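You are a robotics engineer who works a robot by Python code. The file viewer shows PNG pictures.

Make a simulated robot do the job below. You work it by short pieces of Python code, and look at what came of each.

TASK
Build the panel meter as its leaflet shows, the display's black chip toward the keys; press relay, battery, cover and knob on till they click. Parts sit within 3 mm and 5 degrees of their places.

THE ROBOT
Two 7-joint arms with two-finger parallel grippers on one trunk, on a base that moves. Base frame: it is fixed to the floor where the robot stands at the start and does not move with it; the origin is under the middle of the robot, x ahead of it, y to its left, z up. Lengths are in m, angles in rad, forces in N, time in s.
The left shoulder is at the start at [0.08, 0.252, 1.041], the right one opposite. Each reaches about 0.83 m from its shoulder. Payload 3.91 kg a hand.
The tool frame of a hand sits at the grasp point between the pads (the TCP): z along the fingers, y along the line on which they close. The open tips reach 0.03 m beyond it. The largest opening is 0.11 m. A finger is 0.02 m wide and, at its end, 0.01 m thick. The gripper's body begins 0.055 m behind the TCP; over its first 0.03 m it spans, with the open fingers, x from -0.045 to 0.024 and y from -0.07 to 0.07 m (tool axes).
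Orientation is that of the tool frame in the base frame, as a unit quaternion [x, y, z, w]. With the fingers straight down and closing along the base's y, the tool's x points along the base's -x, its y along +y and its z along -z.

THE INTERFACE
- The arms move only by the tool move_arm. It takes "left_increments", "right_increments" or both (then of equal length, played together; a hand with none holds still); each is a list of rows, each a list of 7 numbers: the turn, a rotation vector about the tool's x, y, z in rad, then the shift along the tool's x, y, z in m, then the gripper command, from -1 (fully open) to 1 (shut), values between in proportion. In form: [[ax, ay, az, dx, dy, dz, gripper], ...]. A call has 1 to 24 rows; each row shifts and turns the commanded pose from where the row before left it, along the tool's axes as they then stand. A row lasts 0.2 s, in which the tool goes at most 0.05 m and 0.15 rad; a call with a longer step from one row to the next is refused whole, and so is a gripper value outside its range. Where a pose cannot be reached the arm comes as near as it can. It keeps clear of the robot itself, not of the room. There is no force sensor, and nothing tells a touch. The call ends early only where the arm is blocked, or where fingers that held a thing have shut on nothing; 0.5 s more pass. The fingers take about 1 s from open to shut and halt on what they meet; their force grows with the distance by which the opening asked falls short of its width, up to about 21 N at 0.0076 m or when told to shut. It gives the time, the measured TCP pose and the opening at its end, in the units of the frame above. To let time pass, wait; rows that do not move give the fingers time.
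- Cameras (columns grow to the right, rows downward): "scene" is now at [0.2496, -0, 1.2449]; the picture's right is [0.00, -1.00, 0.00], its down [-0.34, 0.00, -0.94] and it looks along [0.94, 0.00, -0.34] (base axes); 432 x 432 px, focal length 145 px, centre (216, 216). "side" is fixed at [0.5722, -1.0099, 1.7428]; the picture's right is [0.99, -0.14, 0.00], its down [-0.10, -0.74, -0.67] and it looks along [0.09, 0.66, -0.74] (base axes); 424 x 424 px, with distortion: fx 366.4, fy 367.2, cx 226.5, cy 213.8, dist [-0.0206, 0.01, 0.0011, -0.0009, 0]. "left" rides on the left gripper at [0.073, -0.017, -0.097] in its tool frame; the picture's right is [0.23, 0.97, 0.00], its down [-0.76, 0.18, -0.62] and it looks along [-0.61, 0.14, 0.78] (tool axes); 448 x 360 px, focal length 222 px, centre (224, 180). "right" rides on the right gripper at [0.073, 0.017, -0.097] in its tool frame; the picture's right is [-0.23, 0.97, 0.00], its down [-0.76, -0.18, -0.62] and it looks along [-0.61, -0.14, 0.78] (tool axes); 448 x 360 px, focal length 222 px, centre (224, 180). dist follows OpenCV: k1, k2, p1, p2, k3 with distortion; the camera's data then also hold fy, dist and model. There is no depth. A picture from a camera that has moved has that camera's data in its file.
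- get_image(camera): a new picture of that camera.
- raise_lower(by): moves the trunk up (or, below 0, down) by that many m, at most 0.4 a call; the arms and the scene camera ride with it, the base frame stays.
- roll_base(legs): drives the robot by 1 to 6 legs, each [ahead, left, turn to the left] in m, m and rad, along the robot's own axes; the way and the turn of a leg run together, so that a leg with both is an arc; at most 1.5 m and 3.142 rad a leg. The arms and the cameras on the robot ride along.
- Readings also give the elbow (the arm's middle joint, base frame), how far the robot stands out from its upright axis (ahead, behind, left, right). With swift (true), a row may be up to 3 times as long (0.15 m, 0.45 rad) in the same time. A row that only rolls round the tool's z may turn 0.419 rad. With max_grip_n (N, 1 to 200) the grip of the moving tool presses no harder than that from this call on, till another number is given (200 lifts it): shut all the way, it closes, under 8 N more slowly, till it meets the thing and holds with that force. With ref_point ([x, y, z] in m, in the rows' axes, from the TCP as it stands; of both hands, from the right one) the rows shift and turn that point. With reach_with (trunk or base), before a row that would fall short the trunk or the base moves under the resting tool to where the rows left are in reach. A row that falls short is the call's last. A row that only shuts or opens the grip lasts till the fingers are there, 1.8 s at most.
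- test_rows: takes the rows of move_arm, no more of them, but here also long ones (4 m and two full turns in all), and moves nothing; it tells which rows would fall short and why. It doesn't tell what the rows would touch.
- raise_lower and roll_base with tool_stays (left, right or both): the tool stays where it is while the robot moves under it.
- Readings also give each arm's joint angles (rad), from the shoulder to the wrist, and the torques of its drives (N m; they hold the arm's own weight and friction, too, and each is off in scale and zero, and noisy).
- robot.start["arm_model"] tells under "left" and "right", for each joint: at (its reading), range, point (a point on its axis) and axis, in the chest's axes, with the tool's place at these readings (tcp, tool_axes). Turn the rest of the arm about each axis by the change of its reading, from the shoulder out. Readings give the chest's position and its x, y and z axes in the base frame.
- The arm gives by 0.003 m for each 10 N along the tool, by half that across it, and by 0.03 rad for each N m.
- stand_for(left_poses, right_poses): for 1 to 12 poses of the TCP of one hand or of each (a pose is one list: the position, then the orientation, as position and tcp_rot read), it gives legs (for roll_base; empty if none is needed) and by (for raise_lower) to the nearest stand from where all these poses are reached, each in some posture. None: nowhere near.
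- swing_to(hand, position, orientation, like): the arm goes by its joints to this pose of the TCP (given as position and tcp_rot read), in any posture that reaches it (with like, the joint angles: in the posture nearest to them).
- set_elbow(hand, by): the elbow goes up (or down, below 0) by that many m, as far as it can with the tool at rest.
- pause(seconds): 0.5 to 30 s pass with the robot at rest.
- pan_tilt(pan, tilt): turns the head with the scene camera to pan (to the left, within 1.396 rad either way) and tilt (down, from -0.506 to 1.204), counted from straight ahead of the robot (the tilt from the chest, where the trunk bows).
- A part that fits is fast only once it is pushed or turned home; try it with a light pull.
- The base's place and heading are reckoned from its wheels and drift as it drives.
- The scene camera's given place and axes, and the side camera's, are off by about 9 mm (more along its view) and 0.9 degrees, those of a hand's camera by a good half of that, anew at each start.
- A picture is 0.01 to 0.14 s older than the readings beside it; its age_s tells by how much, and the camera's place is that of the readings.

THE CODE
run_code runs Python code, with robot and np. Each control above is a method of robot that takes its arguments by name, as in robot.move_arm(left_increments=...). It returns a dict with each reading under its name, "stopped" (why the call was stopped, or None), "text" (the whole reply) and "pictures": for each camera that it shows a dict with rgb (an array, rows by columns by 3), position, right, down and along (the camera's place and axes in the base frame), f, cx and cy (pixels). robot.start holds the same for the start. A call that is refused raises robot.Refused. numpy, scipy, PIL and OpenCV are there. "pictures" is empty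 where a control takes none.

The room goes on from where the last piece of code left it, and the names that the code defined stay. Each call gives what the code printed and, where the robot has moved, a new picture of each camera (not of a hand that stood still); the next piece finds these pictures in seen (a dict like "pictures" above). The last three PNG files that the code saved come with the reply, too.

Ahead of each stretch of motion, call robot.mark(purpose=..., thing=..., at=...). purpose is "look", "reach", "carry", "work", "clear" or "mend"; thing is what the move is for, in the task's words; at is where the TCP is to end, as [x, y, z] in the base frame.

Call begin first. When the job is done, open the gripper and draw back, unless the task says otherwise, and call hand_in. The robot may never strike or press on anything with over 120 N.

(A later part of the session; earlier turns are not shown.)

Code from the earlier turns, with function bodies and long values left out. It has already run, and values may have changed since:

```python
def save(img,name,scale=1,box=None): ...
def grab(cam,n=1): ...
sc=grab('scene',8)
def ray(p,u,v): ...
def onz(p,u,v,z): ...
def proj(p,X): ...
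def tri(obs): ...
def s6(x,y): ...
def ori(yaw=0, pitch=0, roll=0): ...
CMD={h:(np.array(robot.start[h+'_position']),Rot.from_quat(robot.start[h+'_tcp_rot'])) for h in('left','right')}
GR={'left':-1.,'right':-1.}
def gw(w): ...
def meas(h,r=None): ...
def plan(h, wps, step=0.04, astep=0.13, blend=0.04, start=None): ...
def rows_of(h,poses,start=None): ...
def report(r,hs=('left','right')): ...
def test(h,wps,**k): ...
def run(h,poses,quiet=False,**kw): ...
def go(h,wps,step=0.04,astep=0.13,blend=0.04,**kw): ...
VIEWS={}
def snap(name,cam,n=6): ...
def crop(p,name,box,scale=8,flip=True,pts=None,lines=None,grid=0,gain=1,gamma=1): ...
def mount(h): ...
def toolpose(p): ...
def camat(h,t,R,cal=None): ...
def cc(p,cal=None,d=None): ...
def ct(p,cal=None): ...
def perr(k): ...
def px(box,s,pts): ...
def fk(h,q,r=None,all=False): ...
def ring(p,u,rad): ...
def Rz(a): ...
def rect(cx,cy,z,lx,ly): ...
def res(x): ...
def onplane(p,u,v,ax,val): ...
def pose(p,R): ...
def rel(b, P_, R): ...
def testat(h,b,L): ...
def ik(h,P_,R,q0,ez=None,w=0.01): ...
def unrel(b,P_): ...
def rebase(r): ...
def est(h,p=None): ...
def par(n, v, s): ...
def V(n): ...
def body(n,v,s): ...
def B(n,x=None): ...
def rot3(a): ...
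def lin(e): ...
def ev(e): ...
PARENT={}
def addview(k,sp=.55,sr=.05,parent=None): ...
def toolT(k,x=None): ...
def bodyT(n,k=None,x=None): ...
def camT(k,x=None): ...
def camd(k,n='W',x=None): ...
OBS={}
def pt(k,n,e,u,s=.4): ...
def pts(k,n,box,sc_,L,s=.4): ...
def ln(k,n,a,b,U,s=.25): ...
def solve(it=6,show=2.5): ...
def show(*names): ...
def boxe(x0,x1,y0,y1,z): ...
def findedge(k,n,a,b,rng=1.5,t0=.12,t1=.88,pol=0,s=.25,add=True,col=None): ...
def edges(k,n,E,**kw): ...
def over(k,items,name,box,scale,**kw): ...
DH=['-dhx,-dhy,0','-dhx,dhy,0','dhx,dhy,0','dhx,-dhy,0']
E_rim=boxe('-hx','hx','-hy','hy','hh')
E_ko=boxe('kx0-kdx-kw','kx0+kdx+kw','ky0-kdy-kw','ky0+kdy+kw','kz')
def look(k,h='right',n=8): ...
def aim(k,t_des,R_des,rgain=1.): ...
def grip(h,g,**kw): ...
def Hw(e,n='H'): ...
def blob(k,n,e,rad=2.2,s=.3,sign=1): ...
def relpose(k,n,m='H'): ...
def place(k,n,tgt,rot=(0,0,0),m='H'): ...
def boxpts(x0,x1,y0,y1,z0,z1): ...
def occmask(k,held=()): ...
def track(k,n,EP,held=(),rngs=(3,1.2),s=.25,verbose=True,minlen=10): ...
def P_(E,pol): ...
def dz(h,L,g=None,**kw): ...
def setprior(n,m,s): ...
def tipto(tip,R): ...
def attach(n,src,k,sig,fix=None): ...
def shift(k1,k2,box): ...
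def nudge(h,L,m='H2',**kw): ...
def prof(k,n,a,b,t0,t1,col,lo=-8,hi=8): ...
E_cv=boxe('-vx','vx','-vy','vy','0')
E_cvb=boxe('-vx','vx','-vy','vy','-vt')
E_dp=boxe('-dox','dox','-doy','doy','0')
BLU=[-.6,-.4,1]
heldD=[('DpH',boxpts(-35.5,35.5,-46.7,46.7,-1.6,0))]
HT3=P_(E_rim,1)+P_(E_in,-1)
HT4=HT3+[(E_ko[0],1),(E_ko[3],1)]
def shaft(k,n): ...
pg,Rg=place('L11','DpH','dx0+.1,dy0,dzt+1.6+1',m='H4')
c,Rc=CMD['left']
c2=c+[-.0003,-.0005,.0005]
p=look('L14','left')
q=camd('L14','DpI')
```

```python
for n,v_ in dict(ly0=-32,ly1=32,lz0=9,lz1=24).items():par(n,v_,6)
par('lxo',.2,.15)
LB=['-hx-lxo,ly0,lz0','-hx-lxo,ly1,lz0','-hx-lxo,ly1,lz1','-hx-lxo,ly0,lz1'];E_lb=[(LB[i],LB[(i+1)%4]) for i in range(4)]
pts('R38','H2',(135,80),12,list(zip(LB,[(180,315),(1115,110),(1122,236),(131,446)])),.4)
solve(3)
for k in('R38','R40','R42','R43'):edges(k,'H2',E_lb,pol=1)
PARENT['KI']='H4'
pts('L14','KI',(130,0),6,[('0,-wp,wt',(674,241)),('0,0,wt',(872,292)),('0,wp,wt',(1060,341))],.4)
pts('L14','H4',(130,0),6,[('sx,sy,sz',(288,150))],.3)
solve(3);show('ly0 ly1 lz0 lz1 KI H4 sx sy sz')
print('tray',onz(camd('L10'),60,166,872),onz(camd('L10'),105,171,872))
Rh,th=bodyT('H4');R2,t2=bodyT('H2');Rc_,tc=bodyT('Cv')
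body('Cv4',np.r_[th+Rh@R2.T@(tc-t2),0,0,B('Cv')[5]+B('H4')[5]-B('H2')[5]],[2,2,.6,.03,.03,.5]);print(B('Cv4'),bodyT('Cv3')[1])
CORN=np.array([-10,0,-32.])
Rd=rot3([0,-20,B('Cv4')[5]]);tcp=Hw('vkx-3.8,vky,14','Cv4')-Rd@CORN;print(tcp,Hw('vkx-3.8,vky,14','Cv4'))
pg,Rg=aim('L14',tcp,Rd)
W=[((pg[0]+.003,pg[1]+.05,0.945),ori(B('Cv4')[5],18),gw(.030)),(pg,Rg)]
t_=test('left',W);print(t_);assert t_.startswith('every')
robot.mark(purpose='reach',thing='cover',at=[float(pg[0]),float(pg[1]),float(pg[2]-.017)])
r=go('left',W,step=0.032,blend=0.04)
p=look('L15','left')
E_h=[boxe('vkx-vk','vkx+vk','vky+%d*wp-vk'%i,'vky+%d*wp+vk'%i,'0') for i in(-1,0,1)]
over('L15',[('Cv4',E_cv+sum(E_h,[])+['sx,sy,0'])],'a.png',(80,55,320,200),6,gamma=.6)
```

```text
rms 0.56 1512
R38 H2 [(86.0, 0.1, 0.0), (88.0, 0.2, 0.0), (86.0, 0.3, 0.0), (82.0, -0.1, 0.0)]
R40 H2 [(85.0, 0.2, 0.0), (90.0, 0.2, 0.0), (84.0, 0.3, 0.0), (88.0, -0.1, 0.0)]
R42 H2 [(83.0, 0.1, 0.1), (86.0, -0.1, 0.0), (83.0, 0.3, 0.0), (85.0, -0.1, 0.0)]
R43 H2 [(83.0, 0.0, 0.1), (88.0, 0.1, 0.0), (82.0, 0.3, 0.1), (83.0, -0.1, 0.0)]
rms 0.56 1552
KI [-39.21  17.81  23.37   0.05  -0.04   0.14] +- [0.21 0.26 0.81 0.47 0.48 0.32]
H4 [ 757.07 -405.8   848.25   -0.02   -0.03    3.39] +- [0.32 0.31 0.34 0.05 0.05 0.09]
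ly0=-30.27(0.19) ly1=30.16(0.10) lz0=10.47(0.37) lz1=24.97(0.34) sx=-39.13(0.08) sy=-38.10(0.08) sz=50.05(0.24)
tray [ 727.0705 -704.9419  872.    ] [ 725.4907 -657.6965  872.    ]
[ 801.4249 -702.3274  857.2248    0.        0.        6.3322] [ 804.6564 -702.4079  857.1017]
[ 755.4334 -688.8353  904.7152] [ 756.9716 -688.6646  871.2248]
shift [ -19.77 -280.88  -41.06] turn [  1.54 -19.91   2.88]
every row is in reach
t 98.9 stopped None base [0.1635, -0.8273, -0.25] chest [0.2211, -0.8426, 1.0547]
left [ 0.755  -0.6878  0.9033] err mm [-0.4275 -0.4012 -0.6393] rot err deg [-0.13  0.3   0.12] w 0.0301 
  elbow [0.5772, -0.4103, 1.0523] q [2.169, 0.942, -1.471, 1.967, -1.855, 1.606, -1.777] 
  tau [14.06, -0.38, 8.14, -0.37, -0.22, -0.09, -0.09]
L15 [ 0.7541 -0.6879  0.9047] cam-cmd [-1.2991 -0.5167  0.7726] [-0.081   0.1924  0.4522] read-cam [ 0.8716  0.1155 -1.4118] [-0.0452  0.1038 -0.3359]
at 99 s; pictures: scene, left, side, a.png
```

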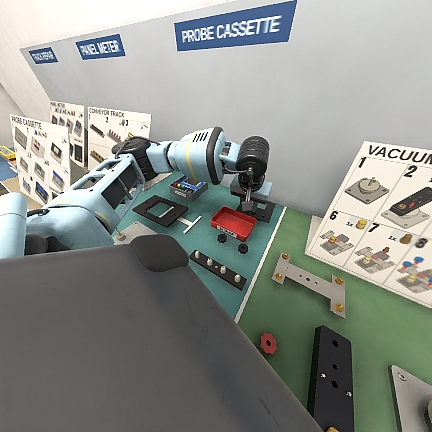

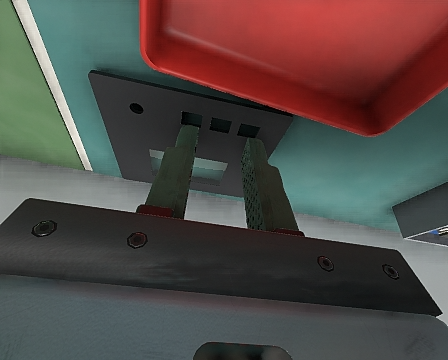

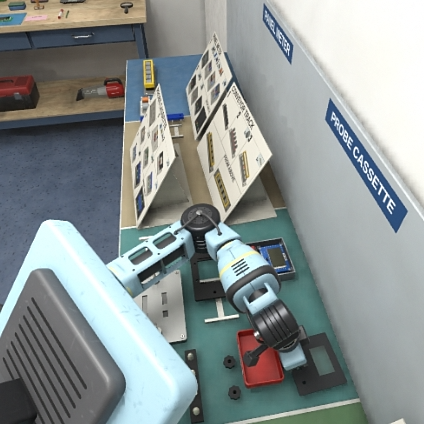

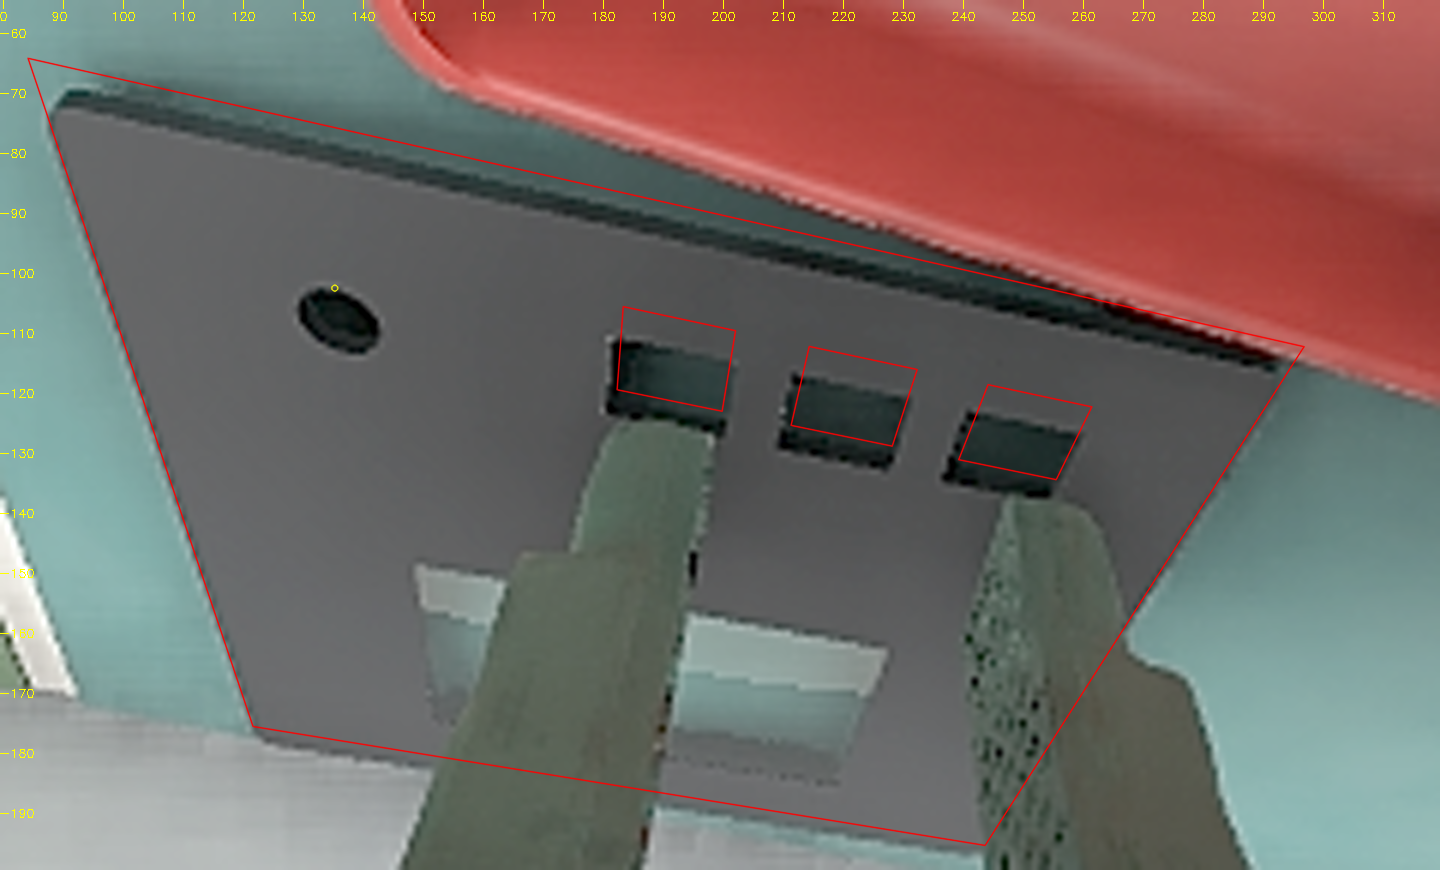

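```python
setprior('Cv4_x',804,4)
bx=(80,55)
pts('L15','Cv4',bx,6,[('sx,sy,0',(339,320))],.3)
pts('L15','Cv4',bx,6,[('vwx0,-vwy,0',(414,562)),('vwx0,vwy,0',(889,651)),('vwx1,vwy,0',(838,785))],.5)
solve(3)
CT=[(E_cvb[0],-1),(E_cv[1],-1),(E_cv[2],-1),(E_cv[3],-1)]+P_(sum(E_h,[]),-1)
for k in('R2','R3'):
    for e in list(OBS[(k,'Cv')]):
        if 'vk' in e:o=OBS[(k,'Cv')][e];OBS[(k,'Cv')][e]=o[:3]+(1.2,)
edges('L15','Cv4',[E_cvb[0]],pol=-1,t0=.05,t1=.55,rng=3)
track('L15','Cv4',CT[1:],rngs=(2.5,1.2),minlen=6)
edges('L15','Cv4',[E_cvb[0]],pol=-1,t0=.05,t1=.55);edges('L15','Cv4',[E_cv[0]],pol=1,t0=.05,t1=.9);solve()
show('Cv4 vL15 calleft vx vy vt vk vkx vky wp sx sy')
q=camd('L15','T')
for u in[(715,432),(690,422),(640,418),(615,424),(600,450),(590,480),(570,550),(1015,495),(1040,497),(1075,503),(1100,525),(1110,560),(1127,650)]:print(u,onplane(q,*px(bx,6,u),0,-9.8))
R,t=toolT('L15');Rk,tk=bodyT('Cv4');print('corner',Rk.T@(t+R@CORN-tk),relpose('L15','T','Cv4')[1])
over('L15',[('Cv4',sum(E_h,[]))],'a.png',(165,100,285,175),12,gamma=.6)
crop(sc,'b.png',(190,200,370,275),7,flip=False,grid=10,gamma=.6)
```

```text
rms 0.56 1560
L15 Cv4 [(39.0, -0.4, 0.0)]
L15 Cv4 ['40/-0.3', '75/-0.1', '91/-0.3', '41/-0.1', '20/-0.8', '-', '72/-1.3', '39/-0.1', '45/-0.5', '54/0.3', '48/-1.8', '47/-0.2', '34/-0.4', '-', '53/-2.0']
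rms 0.58 1588
  big ('L15', 'Cv4') vkx+vk,vky+0*wp+vk,0|vkx+vk,vky+0*wp-vk,0 [4.3 4.3]
L15 Cv4 ['40/0.1', '75/0.0', '91/0.0', '41/0.3', '19/-0.3', '-', '73/-0.1', '40/0.2', '43/-0.3', None, '45/-0.4', '48/0.2', '34/-0.4', '-', '50/-0.5']
rms 0.55 1586
L15 Cv4 [(39.0, -0.1, -0.1)]
L15 Cv4 [(48.0, -0.3, -0.2)]
rms 0.55 1588
Cv4 [ 805.2  -701.74  857.52   -0.     -0.      6.43] +- [0.65 0.56 0.44 0.03 0.03 0.13]
vL15 [-0.02 -0.04 -0.24  0.    0.01 -0.  ] +- [0.54 0.53 0.43 0.05 0.05 0.05]
calleft [-0.98  2.54  1.36 -0.4  -0.26  0.52] +- [0.18 0.24 0.26 0.05 0.06 0.08]
vx=58.98(0.15) vy=63.08(0.15) vt=2.96(0.12) vk=6.68(0.07) vkx=-38.26(0.17) vky=18.06(0.13) wp=19.99(0.09) sx=-39.12(0.08) sy=-38.09(0.08)
(715, 432) [ -9.8    -15.4337 -31.3007]
(690, 422) [ -9.8    -18.1214 -32.4151]
(640, 418) [ -9.8    -23.104  -31.0558]
(615, 424) [ -9.8    -25.3063 -28.6539]
(600, 450) [ -9.8    -25.9149 -22.6475]
(590, 480) [ -9.8    -25.9316 -16.4911]
(570, 550) [ -9.8    -25.6993  -3.8667]
(1015, 495) [ -9.8     16.5882 -30.707 ]
(1040, 497) [ -9.8     19.4282 -31.4067]
(1075, 503) [ -9.8     23.3672 -31.6518]
(1100, 525) [ -9.8     25.5913 -27.7662]
(1110, 560) [ -9.8     25.5757 -20.6624]
(1127, 650) [-9.8    24.6537 -4.4633]
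corner [-47.5829  19.43    12.886 ] [  0.0125 -19.5651  -0.0189]
at 99 s; pictures: a.png, b.png
```

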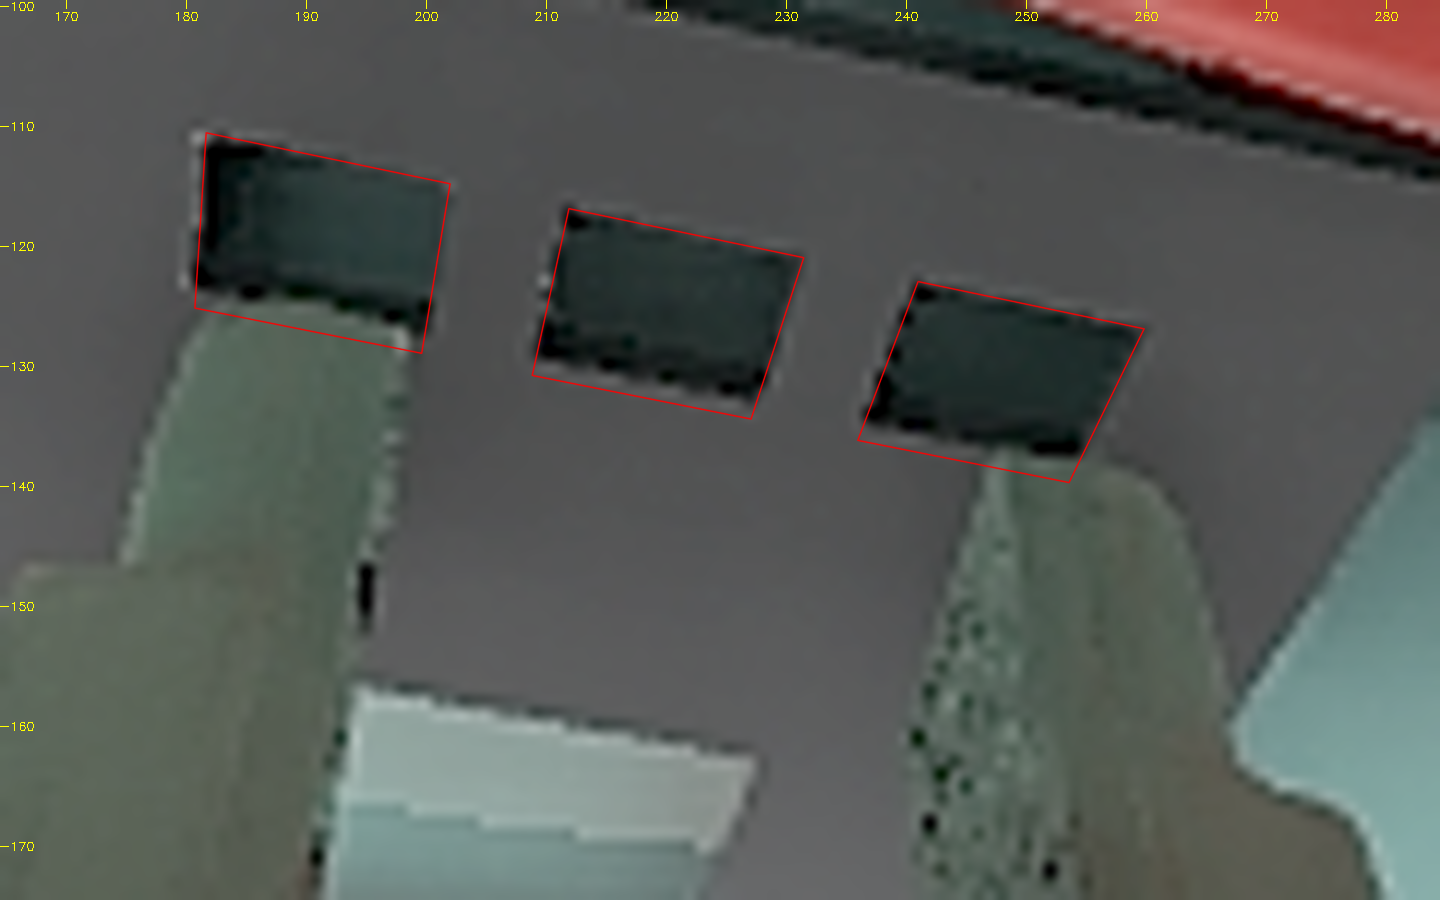

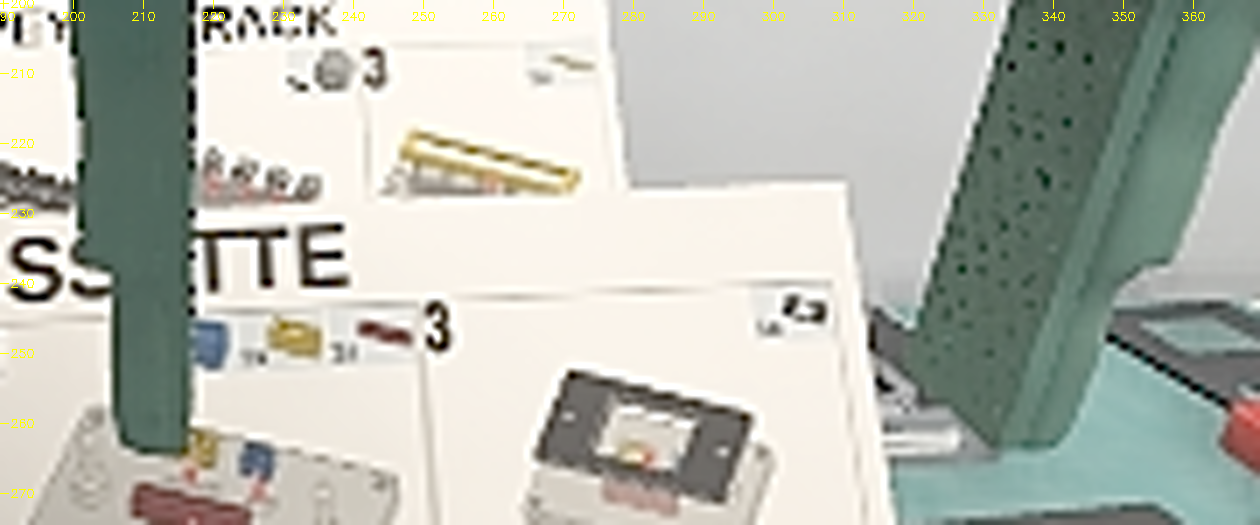

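```python
edges('L15','Cv4',[E_h[1][2]],pol=-1,rng=2.5);edges('L15','Cv4',[E_h[2][2]],pol=-1,rng=2.5,t0=.5,t1=.9)
solve();show('Cv4 vk vkx vky')
for i in range(3):edges('L15','Cv4',E_h[i],pol=-1,add=False)
def corner(k,n='Cv4'):
    R,t=toolT(k);Rk,tk=bodyT(n,k);return Rk.T@(t+R@CORN-tk),relpose(k,'T',n)[1]
cn=corner('L15')[0];d=ev('vkx-3.9,vky,2.5')-cn;print(d)
r=nudge('left',[d*[.5,.5,.3],d*[.9,.9,.65],d],m='Cv4')
p=look('L16','left')
def trackcv(k,n,rngs=(4,1.3)):
    for rng in rngs:
        findedge(k,n,*E_cvb[0],pol=-1,t0=.05,t1=.55,rng=rng)
        track(k,n,[(E_cv[1],-1),(E_cv[2],-1),(E_cv[3],-1)]+P_(E_h[1],-1),rngs=(rng,),minlen=6)
trackcv('L16','Cv4');print(corner('L16'),ev('vkx-3.9,vky,0'))
over('L16',[('Cv4',sum(E_h,[]))],'a.png',(165,100,285,175),12,gamma=.6)
```

```text
L15 Cv4 [(54.0, 1.4, 0.0)]
L15 Cv4 [(52.0, 1.5, 0.0)]
rms 0.58 1592
  big ('L15', 'Cv4') vkx+vk,vky+0*wp+vk,0|vkx+vk,vky+0*wp-vk,0 [3.6 3.6]
  big ('L15', 'Cv4') vkx+vk,vky+1*wp+vk,0|vkx+vk,vky+1*wp-vk,0 [2.6 2.6]
Cv4 [ 805.19 -701.73  857.51   -0.      0.      6.46] +- [0.65 0.56 0.44 0.03 0.03 0.13]
vk=6.49(0.06) vkx=-38.54(0.16) vky=18.08(0.13)
L15 Cv4 [(41.0, 0.2, -0.2), (30.0, -0.6, 0.0), None, (69.0, -0.3, 0.0)]
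L15 Cv4 [(39.0, 0.2, 0.0), (46.0, -0.4, 0.0), (54.0, 0.9, 0.0), (49.0, -0.5, 0.0)]
L15 Cv4 [(47.0, 0.2, 0.0), (32.0, -0.3, 0.0), (54.0, 1.1, 0.0), (53.0, -0.6, 0.0)]
[  5.1151  -1.3653 -10.3885]
t 99.8 stopped None base [0.1635, -0.8273, -0.25] chest [0.2211, -0.8425, 1.0547]
left [ 0.7611 -0.6893  0.893 ] err mm [ 0.4364 -1.1194 -0.5508] rot err deg [-0.13  0.3   0.12] w 0.0301 
  elbow [0.5764, -0.4106, 1.0446] q [2.15, 0.934, -1.48, 1.944, -1.874, 1.583, -1.791] 
  tau [14.19, -0.9, 7.7, -0.39, -0.4, -0.05, -0.04]
L16 [ 0.7615 -0.6897  0.8943] cam-cmd [ 0.8402 -1.5081  0.7097] [-0.0863  0.2787  0.2977] read-cam [-0.4038  0.3886 -1.2604] [-0.0394  0.0177 -0.1814]
L16 Cv4 ['37/1.4', '75/-0.2', '96/-1.8', '33/0.3', '25/1.4', '48/0.9', '51/-2.6']
rms 0.59 1608
  big ('L15', 'Cv4') vkx+vk,vky+0*wp+vk,0|vkx+vk,vky+0*wp-vk,0 [2.8 2.7]
  big ('L16', 'Cv4') vkx+vk,vky+0*wp+vk,0|vkx+vk,vky+0*wp-vk,0 [2.8 2.8]
L16 Cv4 ['38/0.0', '74/-0.1', '96/0.0', '38/0.4', '25/-0.5', '51/0.7', '52/-0.9']
rms 0.59 1608
  big ('L15', 'Cv4') vkx+vk,vky+0*wp+vk,0|vkx+vk,vky+0*wp-vk,0 [2.7 2.7]
  big ('L16', 'Cv4') vkx+vk,vky+0*wp+vk,0|vkx+vk,vky+0*wp-vk,0 [3. 3.]
(array([-40.8041,  18.2452,   2.5539]), array([ -0.0075, -19.5048,  -0.1543])) [-42.5928  18.0492   0.    ]
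at 100 s; pictures: scene, left, side, a.png
```

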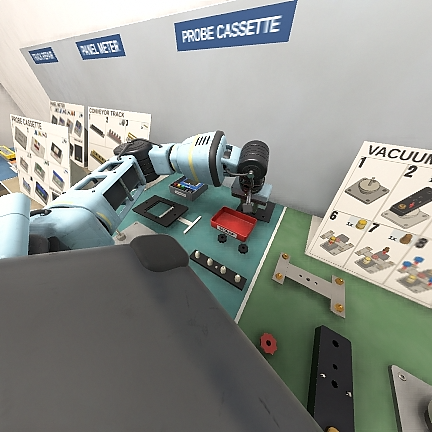

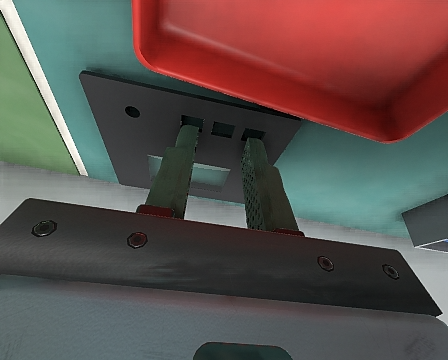

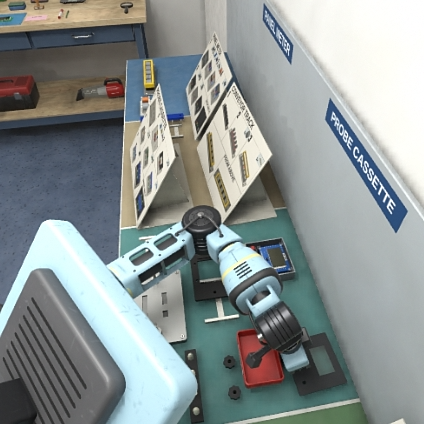

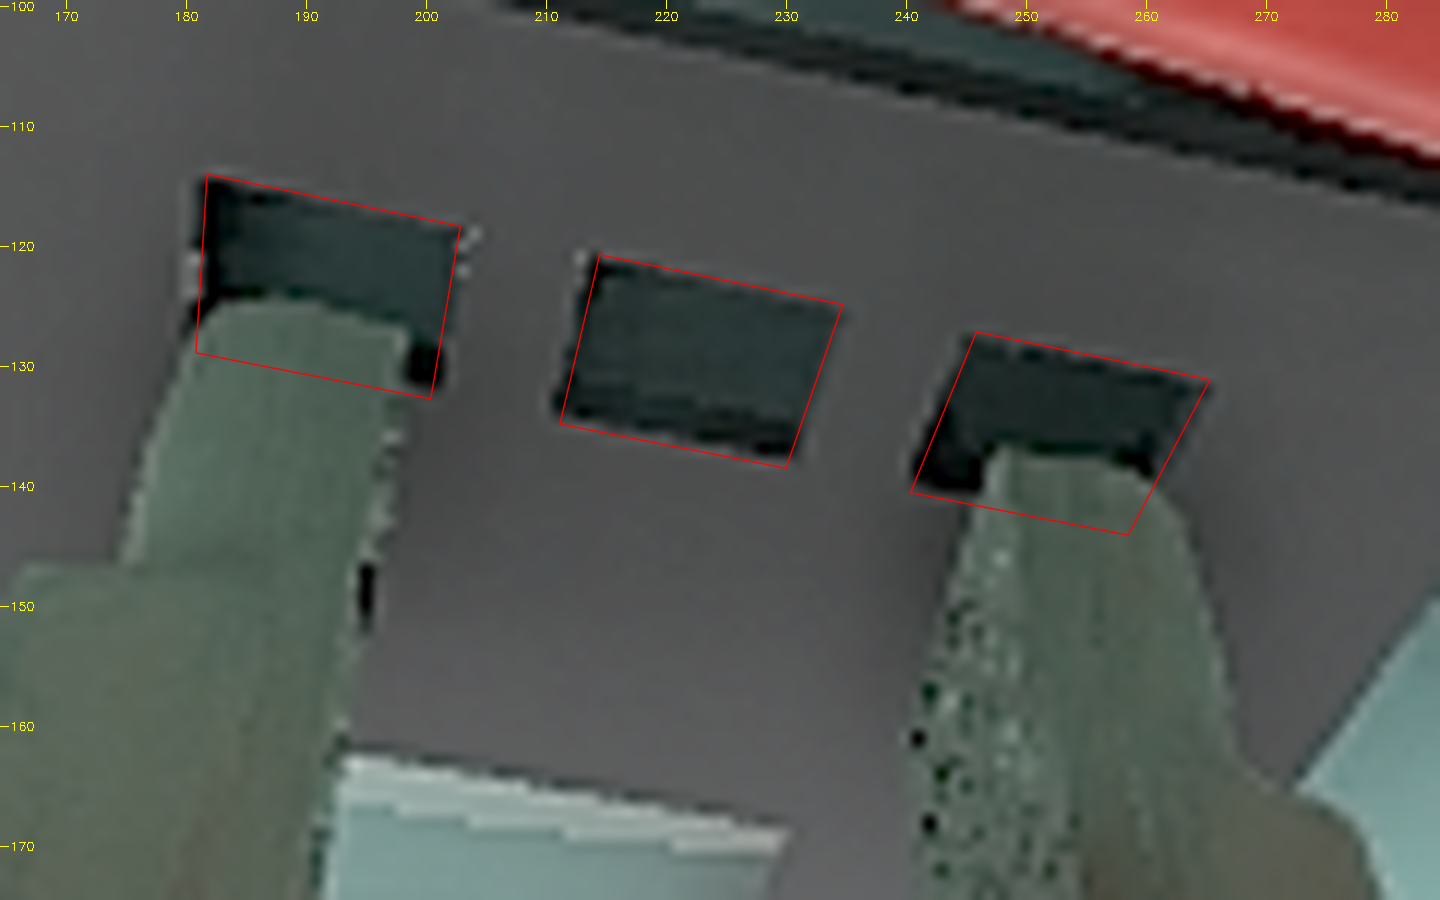

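```python
par('vj',6.1,1)
for k in('L15','L16'):
    O=OBS[(k,'Cv4')]
    for key in list(O):
        if 'vkx' in key:
            o=O.pop(key);f_=lambda s:s.replace('vkx-vk,','vkx-vj,').replace('vkx+vk,','vkx+vj,');O[f_(key)]=(f_(o[0]),f_(o[1]))+o[2:]
E_h=[boxe('vkx-vj','vkx+vj','vky+%d*wp-vk'%i,'vky+%d*wp+vk'%i,'0') for i in(-1,0,1)]
solve();show('vk vj vkx vky');cn=corner('L16')[0];d=ev('vkx-vj+1.9,vky,-3.1')-cn;print(cn,d)
r=nudge('left',[d*[.9,1,.15],d*[1,1,.4],d*[1,1,.7],d],m='Cv4')
p=look('L17','left')
trackcv('L17','Cv4');print(corner('L17'),ev('vkx-vj,vky,0'));show('vL17')
over('L17',[('Cv4',sum(E_h,[]))],'a.png',(165,100,285,175),12,gamma=.6)
```

```text
rms 0.55 1608
vk=6.76(0.06) vj=5.92(0.07) vkx=-38.89(0.14) vky=18.04(0.11)
[-40.7906  18.267    2.5665] [-2.12   -0.2283 -5.6665]
t 101.4 stopped None base [0.1635, -0.8273, -0.25] chest [0.221, -0.8426, 1.0547]
left [ 0.7592 -0.6896  0.8867] err mm [ 0.6169 -0.9544 -1.1841] rot err deg [-0.24  0.29  0.1 ] w 0.0301 
  elbow [0.5747, -0.4127, 1.0427] q [2.138, 0.937, -1.484, 1.955, -1.887, 1.574, -1.78] 
  tau [13.64, -0.22, 7.56, -0.4, -0.23, 0.07, -0.08]
L17 [ 0.7574 -0.6907  0.8872] cam-cmd [-1.1847 -2.0468 -0.6914] [-0.0685  0.265   0.3415] read-cam [ 1.8017  1.0924 -0.4928] [-0.17    0.0251 -0.2445]
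L17 Cv4 ['43/1.2', '82/0.8', '98/-0.5', '40/-1.7', '29/1.4', '53/1.5', '47/-1.3']
rms 0.55 1624
L17 Cv4 ['42/-0.1', '82/0.0', '98/0.1', '42/0.0', '31/0.1', '54/0.0', '52/-0.1']
rms 0.55 1624
(array([-42.9074,  17.9192,  -3.6774]), array([ -0.0294, -19.5083,  -0.1476])) [-44.7763  17.9868   0.    ]
vL17 [ 0.7   0.54  0.32 -0.01  0.   -0.  ] +- [0.34 0.32 0.3  0.05 0.05 0.05]
at 101 s; pictures: scene, left, side, a.png
```

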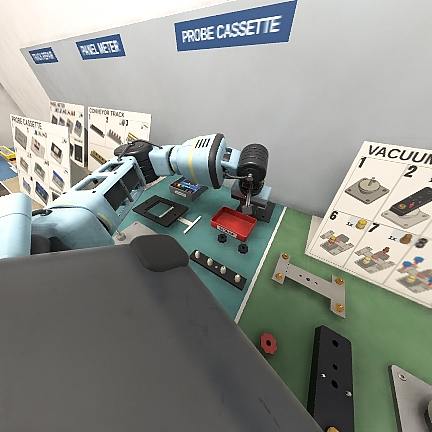

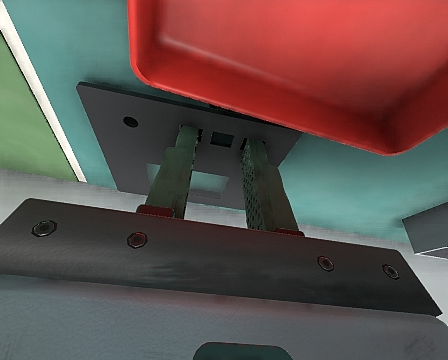

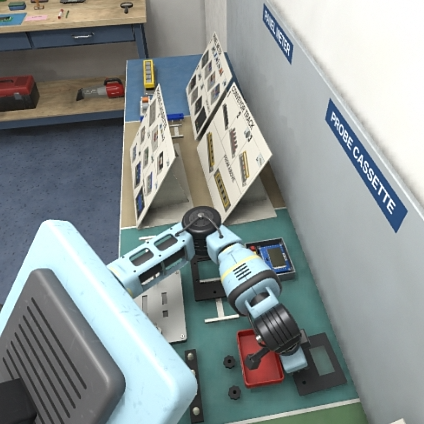

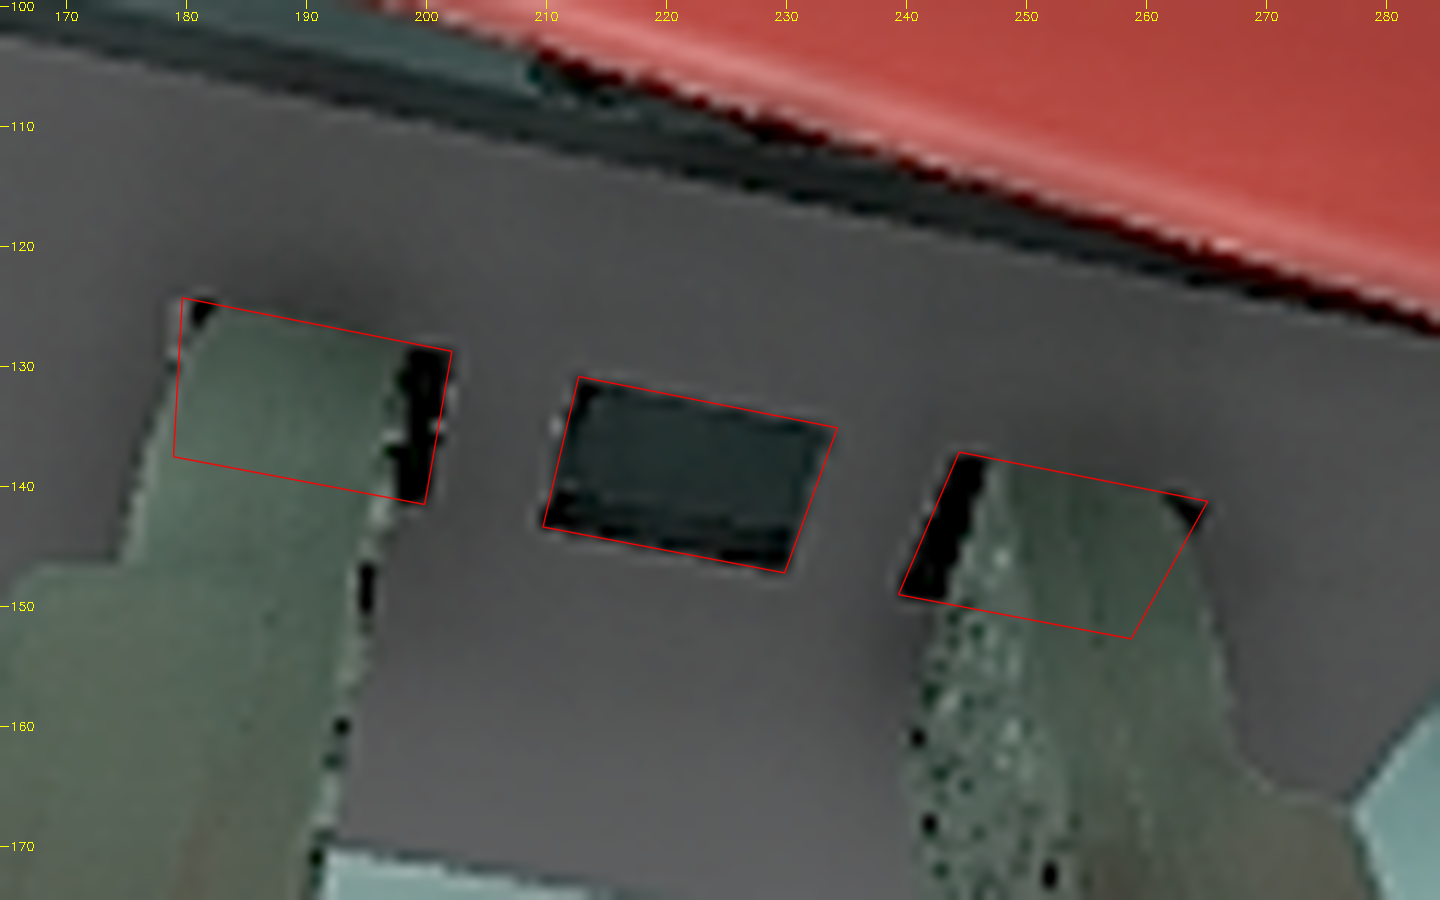

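```python
r=grip('left',1.0,max_grip_n=200)
p=look('L18','left')
attach('CvH','Cv4','L17',[.7,.5,.7,.3,1,.5]);trackcv('L18','CvH',(2,));show('CvH')
assert .023<r['left_gripper_width']<.028
robot.mark(purpose='carry',thing='cover',at=[0.712,-0.390,0.925])
r=dz('left',[3,7,12])
p=look('L19','left')
PARENT['CvH2']='T';body('CvH2',B('CvH'),[.7,.5,2,.3,3,.5]);trackcv('L19','CvH2');show('CvH CvH2')
over('L19',[('CvH',E_cv+sum(E_h,[]))],'a.png',(60,65,320,215),5,gamma=.6)
```

```text
t 102.0 stopped None base [0.1635, -0.8273, -0.25] chest [0.221, -0.8427, 1.0547]
left [ 0.7593 -0.6877  0.8872] err mm [ 0.7169  0.9456 -0.6841] rot err deg [-0.23  0.18  0.1 ] w 0.0251 
  elbow [0.5758, -0.4119, 1.0447] q [2.138, 0.941, -1.484, 1.958, -1.888, 1.574, -1.78] 
  tau [13.18, -0.41, 6.62, 0.04, -0.02, 0.29, -0.02]
L18 [ 0.7574 -0.6892  0.8866] cam-cmd [-1.2259 -0.5098 -1.2834] [-0.03    0.1553  0.2787] read-cam [1.9428 1.4554 0.5992] [-0.2022  0.0221 -0.183 ]
CvH [ 31.7159 -17.8073 -42.8791   0.057   19.5082   0.1589]
L18 CvH ['43/-0.2', '92/-0.1', '98/-0.1', '44/0.5', '24/0.2', '54/-0.4', '38/-0.1']
rms 0.55 1640
CvH [ 31.79 -18.01 -42.86   0.1   19.57  -0.12] +- [0.26 0.18 0.32 0.16 0.13 0.15]
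t 102.9 stopped None base [0.1635, -0.8273, -0.25] chest [0.221, -0.8425, 1.0547]
left [ 0.7592 -0.6882  0.8985] err mm [ 0.6169  0.4456 -1.3841] rot err deg [-0.03  0.19  0.25] w 0.0251 
  elbow [0.5729, -0.412, 1.0473] q [2.155, 0.937, -1.47, 1.953, -1.864, 1.597, -1.787] 
  tau [14.51, -1.29, 7.95, -0.57, -0.36, 0.07, -0.06]
L19 [ 0.7578 -0.6896  0.8983] cam-cmd [-0.7819 -0.9106 -1.5919] [-0.1695  0.2369  0.1988] read-cam [1.3988 1.3562 0.2078] [ 0.1436 -0.0479  0.0485]
L19 CvH2 ['80/-0.0', '120/-0.0', '110/-0.0', '60/0.1', '37/0.4', '53/-0.1', '50/-0.0']
rms 0.55 1656
L19 CvH2 ['80/-0.1', '120/0.0', '110/-0.1', '60/0.0', '38/0.3', '53/0.0', '50/0.0']
rms 0.55 1656
CvH [ 31.77 -17.99 -42.85   0.1   19.57  -0.12] +- [0.25 0.17 0.31 0.16 0.13 0.15]
CvH2 [ 31.91 -18.06 -42.91   0.06  19.53  -0.16] +- [0.25 0.17 0.33 0.16 0.13 0.15]
at 103 s; pictures: scene, left, side, a.png
```

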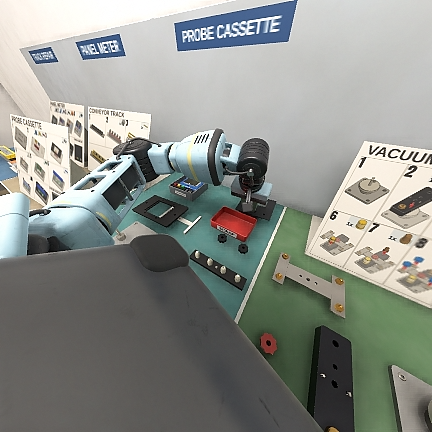

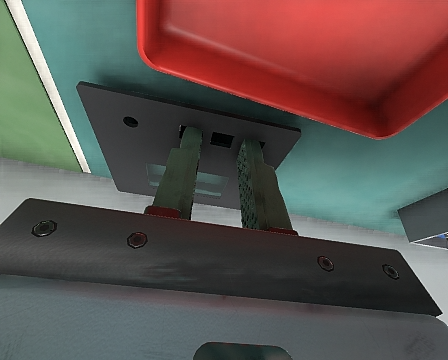

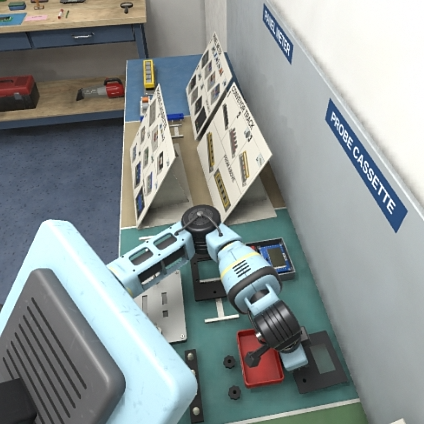

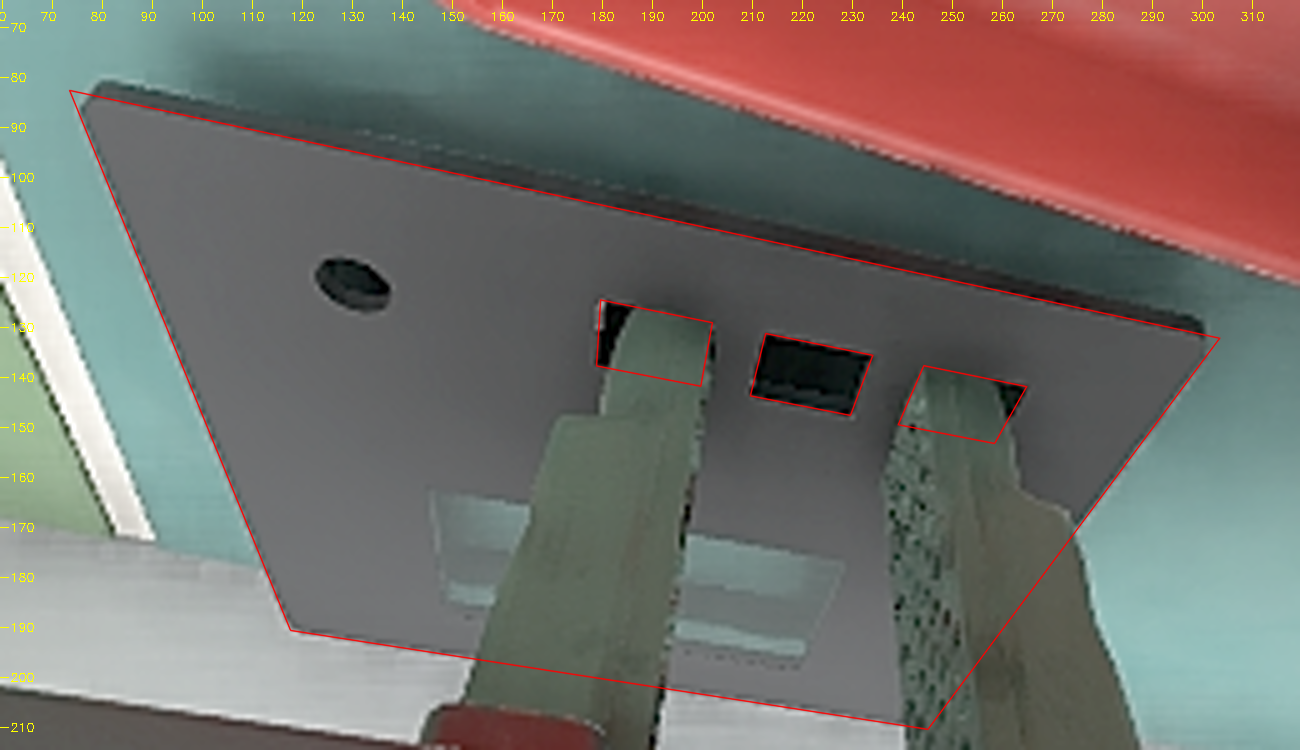

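```python
import inspect
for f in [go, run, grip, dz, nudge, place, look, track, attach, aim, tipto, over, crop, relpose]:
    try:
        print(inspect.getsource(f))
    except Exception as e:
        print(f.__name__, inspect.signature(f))
print(CMD, GR)
```

```text
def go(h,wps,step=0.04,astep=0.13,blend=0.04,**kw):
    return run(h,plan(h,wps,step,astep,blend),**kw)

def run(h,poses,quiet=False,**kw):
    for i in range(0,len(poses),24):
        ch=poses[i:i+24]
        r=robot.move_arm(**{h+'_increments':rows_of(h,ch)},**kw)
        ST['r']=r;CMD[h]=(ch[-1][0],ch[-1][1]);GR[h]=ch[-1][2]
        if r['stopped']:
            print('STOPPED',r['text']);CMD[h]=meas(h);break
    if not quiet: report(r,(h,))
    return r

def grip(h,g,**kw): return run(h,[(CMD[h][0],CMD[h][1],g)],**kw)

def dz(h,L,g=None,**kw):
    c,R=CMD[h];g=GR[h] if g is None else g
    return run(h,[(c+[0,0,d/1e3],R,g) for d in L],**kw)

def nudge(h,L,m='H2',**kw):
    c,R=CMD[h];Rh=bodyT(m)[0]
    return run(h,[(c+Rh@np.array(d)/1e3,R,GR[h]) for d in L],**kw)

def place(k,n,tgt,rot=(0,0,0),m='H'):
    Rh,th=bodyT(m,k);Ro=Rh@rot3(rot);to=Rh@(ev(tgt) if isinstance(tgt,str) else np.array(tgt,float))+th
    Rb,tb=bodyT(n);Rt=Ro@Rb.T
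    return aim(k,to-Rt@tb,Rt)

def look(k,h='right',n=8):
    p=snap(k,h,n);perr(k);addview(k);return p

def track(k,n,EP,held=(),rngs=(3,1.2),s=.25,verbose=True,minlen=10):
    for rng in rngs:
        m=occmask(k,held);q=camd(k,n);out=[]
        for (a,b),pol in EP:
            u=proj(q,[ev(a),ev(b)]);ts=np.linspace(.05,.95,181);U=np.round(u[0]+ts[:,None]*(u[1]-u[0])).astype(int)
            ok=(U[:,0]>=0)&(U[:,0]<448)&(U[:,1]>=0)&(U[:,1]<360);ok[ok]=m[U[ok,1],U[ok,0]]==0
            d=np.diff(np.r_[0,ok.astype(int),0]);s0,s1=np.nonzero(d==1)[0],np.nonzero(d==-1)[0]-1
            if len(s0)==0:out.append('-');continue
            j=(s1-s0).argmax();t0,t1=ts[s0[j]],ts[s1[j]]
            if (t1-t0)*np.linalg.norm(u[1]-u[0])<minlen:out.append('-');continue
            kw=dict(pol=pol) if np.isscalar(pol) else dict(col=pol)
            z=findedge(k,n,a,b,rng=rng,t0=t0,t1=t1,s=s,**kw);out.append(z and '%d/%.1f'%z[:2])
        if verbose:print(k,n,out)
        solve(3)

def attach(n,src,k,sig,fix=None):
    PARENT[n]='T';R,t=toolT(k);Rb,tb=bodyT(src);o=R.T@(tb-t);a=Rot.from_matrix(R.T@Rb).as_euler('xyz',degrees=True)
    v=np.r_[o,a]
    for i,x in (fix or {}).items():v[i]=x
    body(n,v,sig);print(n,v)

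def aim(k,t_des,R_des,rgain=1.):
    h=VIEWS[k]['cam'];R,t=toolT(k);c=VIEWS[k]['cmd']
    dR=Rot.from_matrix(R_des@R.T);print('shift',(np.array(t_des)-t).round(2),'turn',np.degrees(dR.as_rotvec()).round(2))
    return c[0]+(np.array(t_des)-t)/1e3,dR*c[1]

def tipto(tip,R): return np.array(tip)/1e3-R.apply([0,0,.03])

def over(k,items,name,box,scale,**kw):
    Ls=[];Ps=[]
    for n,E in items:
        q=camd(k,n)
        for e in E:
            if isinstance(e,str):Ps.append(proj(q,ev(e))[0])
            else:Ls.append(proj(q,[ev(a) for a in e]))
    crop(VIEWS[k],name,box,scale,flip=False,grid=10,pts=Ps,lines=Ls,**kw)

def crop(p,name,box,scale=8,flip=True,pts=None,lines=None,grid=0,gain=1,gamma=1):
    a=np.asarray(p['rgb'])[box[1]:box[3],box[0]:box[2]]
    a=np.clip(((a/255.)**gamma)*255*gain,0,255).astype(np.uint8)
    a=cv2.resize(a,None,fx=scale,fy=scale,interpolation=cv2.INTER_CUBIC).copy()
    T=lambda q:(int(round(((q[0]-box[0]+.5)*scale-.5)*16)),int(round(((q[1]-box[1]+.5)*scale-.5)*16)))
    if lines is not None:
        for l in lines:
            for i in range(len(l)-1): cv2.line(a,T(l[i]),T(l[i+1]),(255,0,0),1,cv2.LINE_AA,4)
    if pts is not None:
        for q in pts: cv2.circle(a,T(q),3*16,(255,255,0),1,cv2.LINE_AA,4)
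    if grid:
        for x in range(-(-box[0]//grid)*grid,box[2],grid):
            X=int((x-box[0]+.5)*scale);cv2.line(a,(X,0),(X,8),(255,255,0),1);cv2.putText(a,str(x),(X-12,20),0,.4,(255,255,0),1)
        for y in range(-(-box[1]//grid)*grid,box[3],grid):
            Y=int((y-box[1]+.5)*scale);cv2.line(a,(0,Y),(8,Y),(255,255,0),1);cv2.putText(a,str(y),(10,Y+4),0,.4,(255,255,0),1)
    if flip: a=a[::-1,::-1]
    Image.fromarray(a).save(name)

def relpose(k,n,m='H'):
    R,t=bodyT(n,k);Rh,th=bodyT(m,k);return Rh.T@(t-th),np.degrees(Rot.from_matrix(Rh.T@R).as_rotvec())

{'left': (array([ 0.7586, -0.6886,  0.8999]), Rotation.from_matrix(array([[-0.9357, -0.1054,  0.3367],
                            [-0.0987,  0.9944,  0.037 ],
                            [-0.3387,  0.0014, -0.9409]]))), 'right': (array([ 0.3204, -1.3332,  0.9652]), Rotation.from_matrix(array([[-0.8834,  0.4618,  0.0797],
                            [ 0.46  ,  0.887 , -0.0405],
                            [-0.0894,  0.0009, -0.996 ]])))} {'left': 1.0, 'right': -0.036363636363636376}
at 103 s; pictures: none, as the robot has not moved
```

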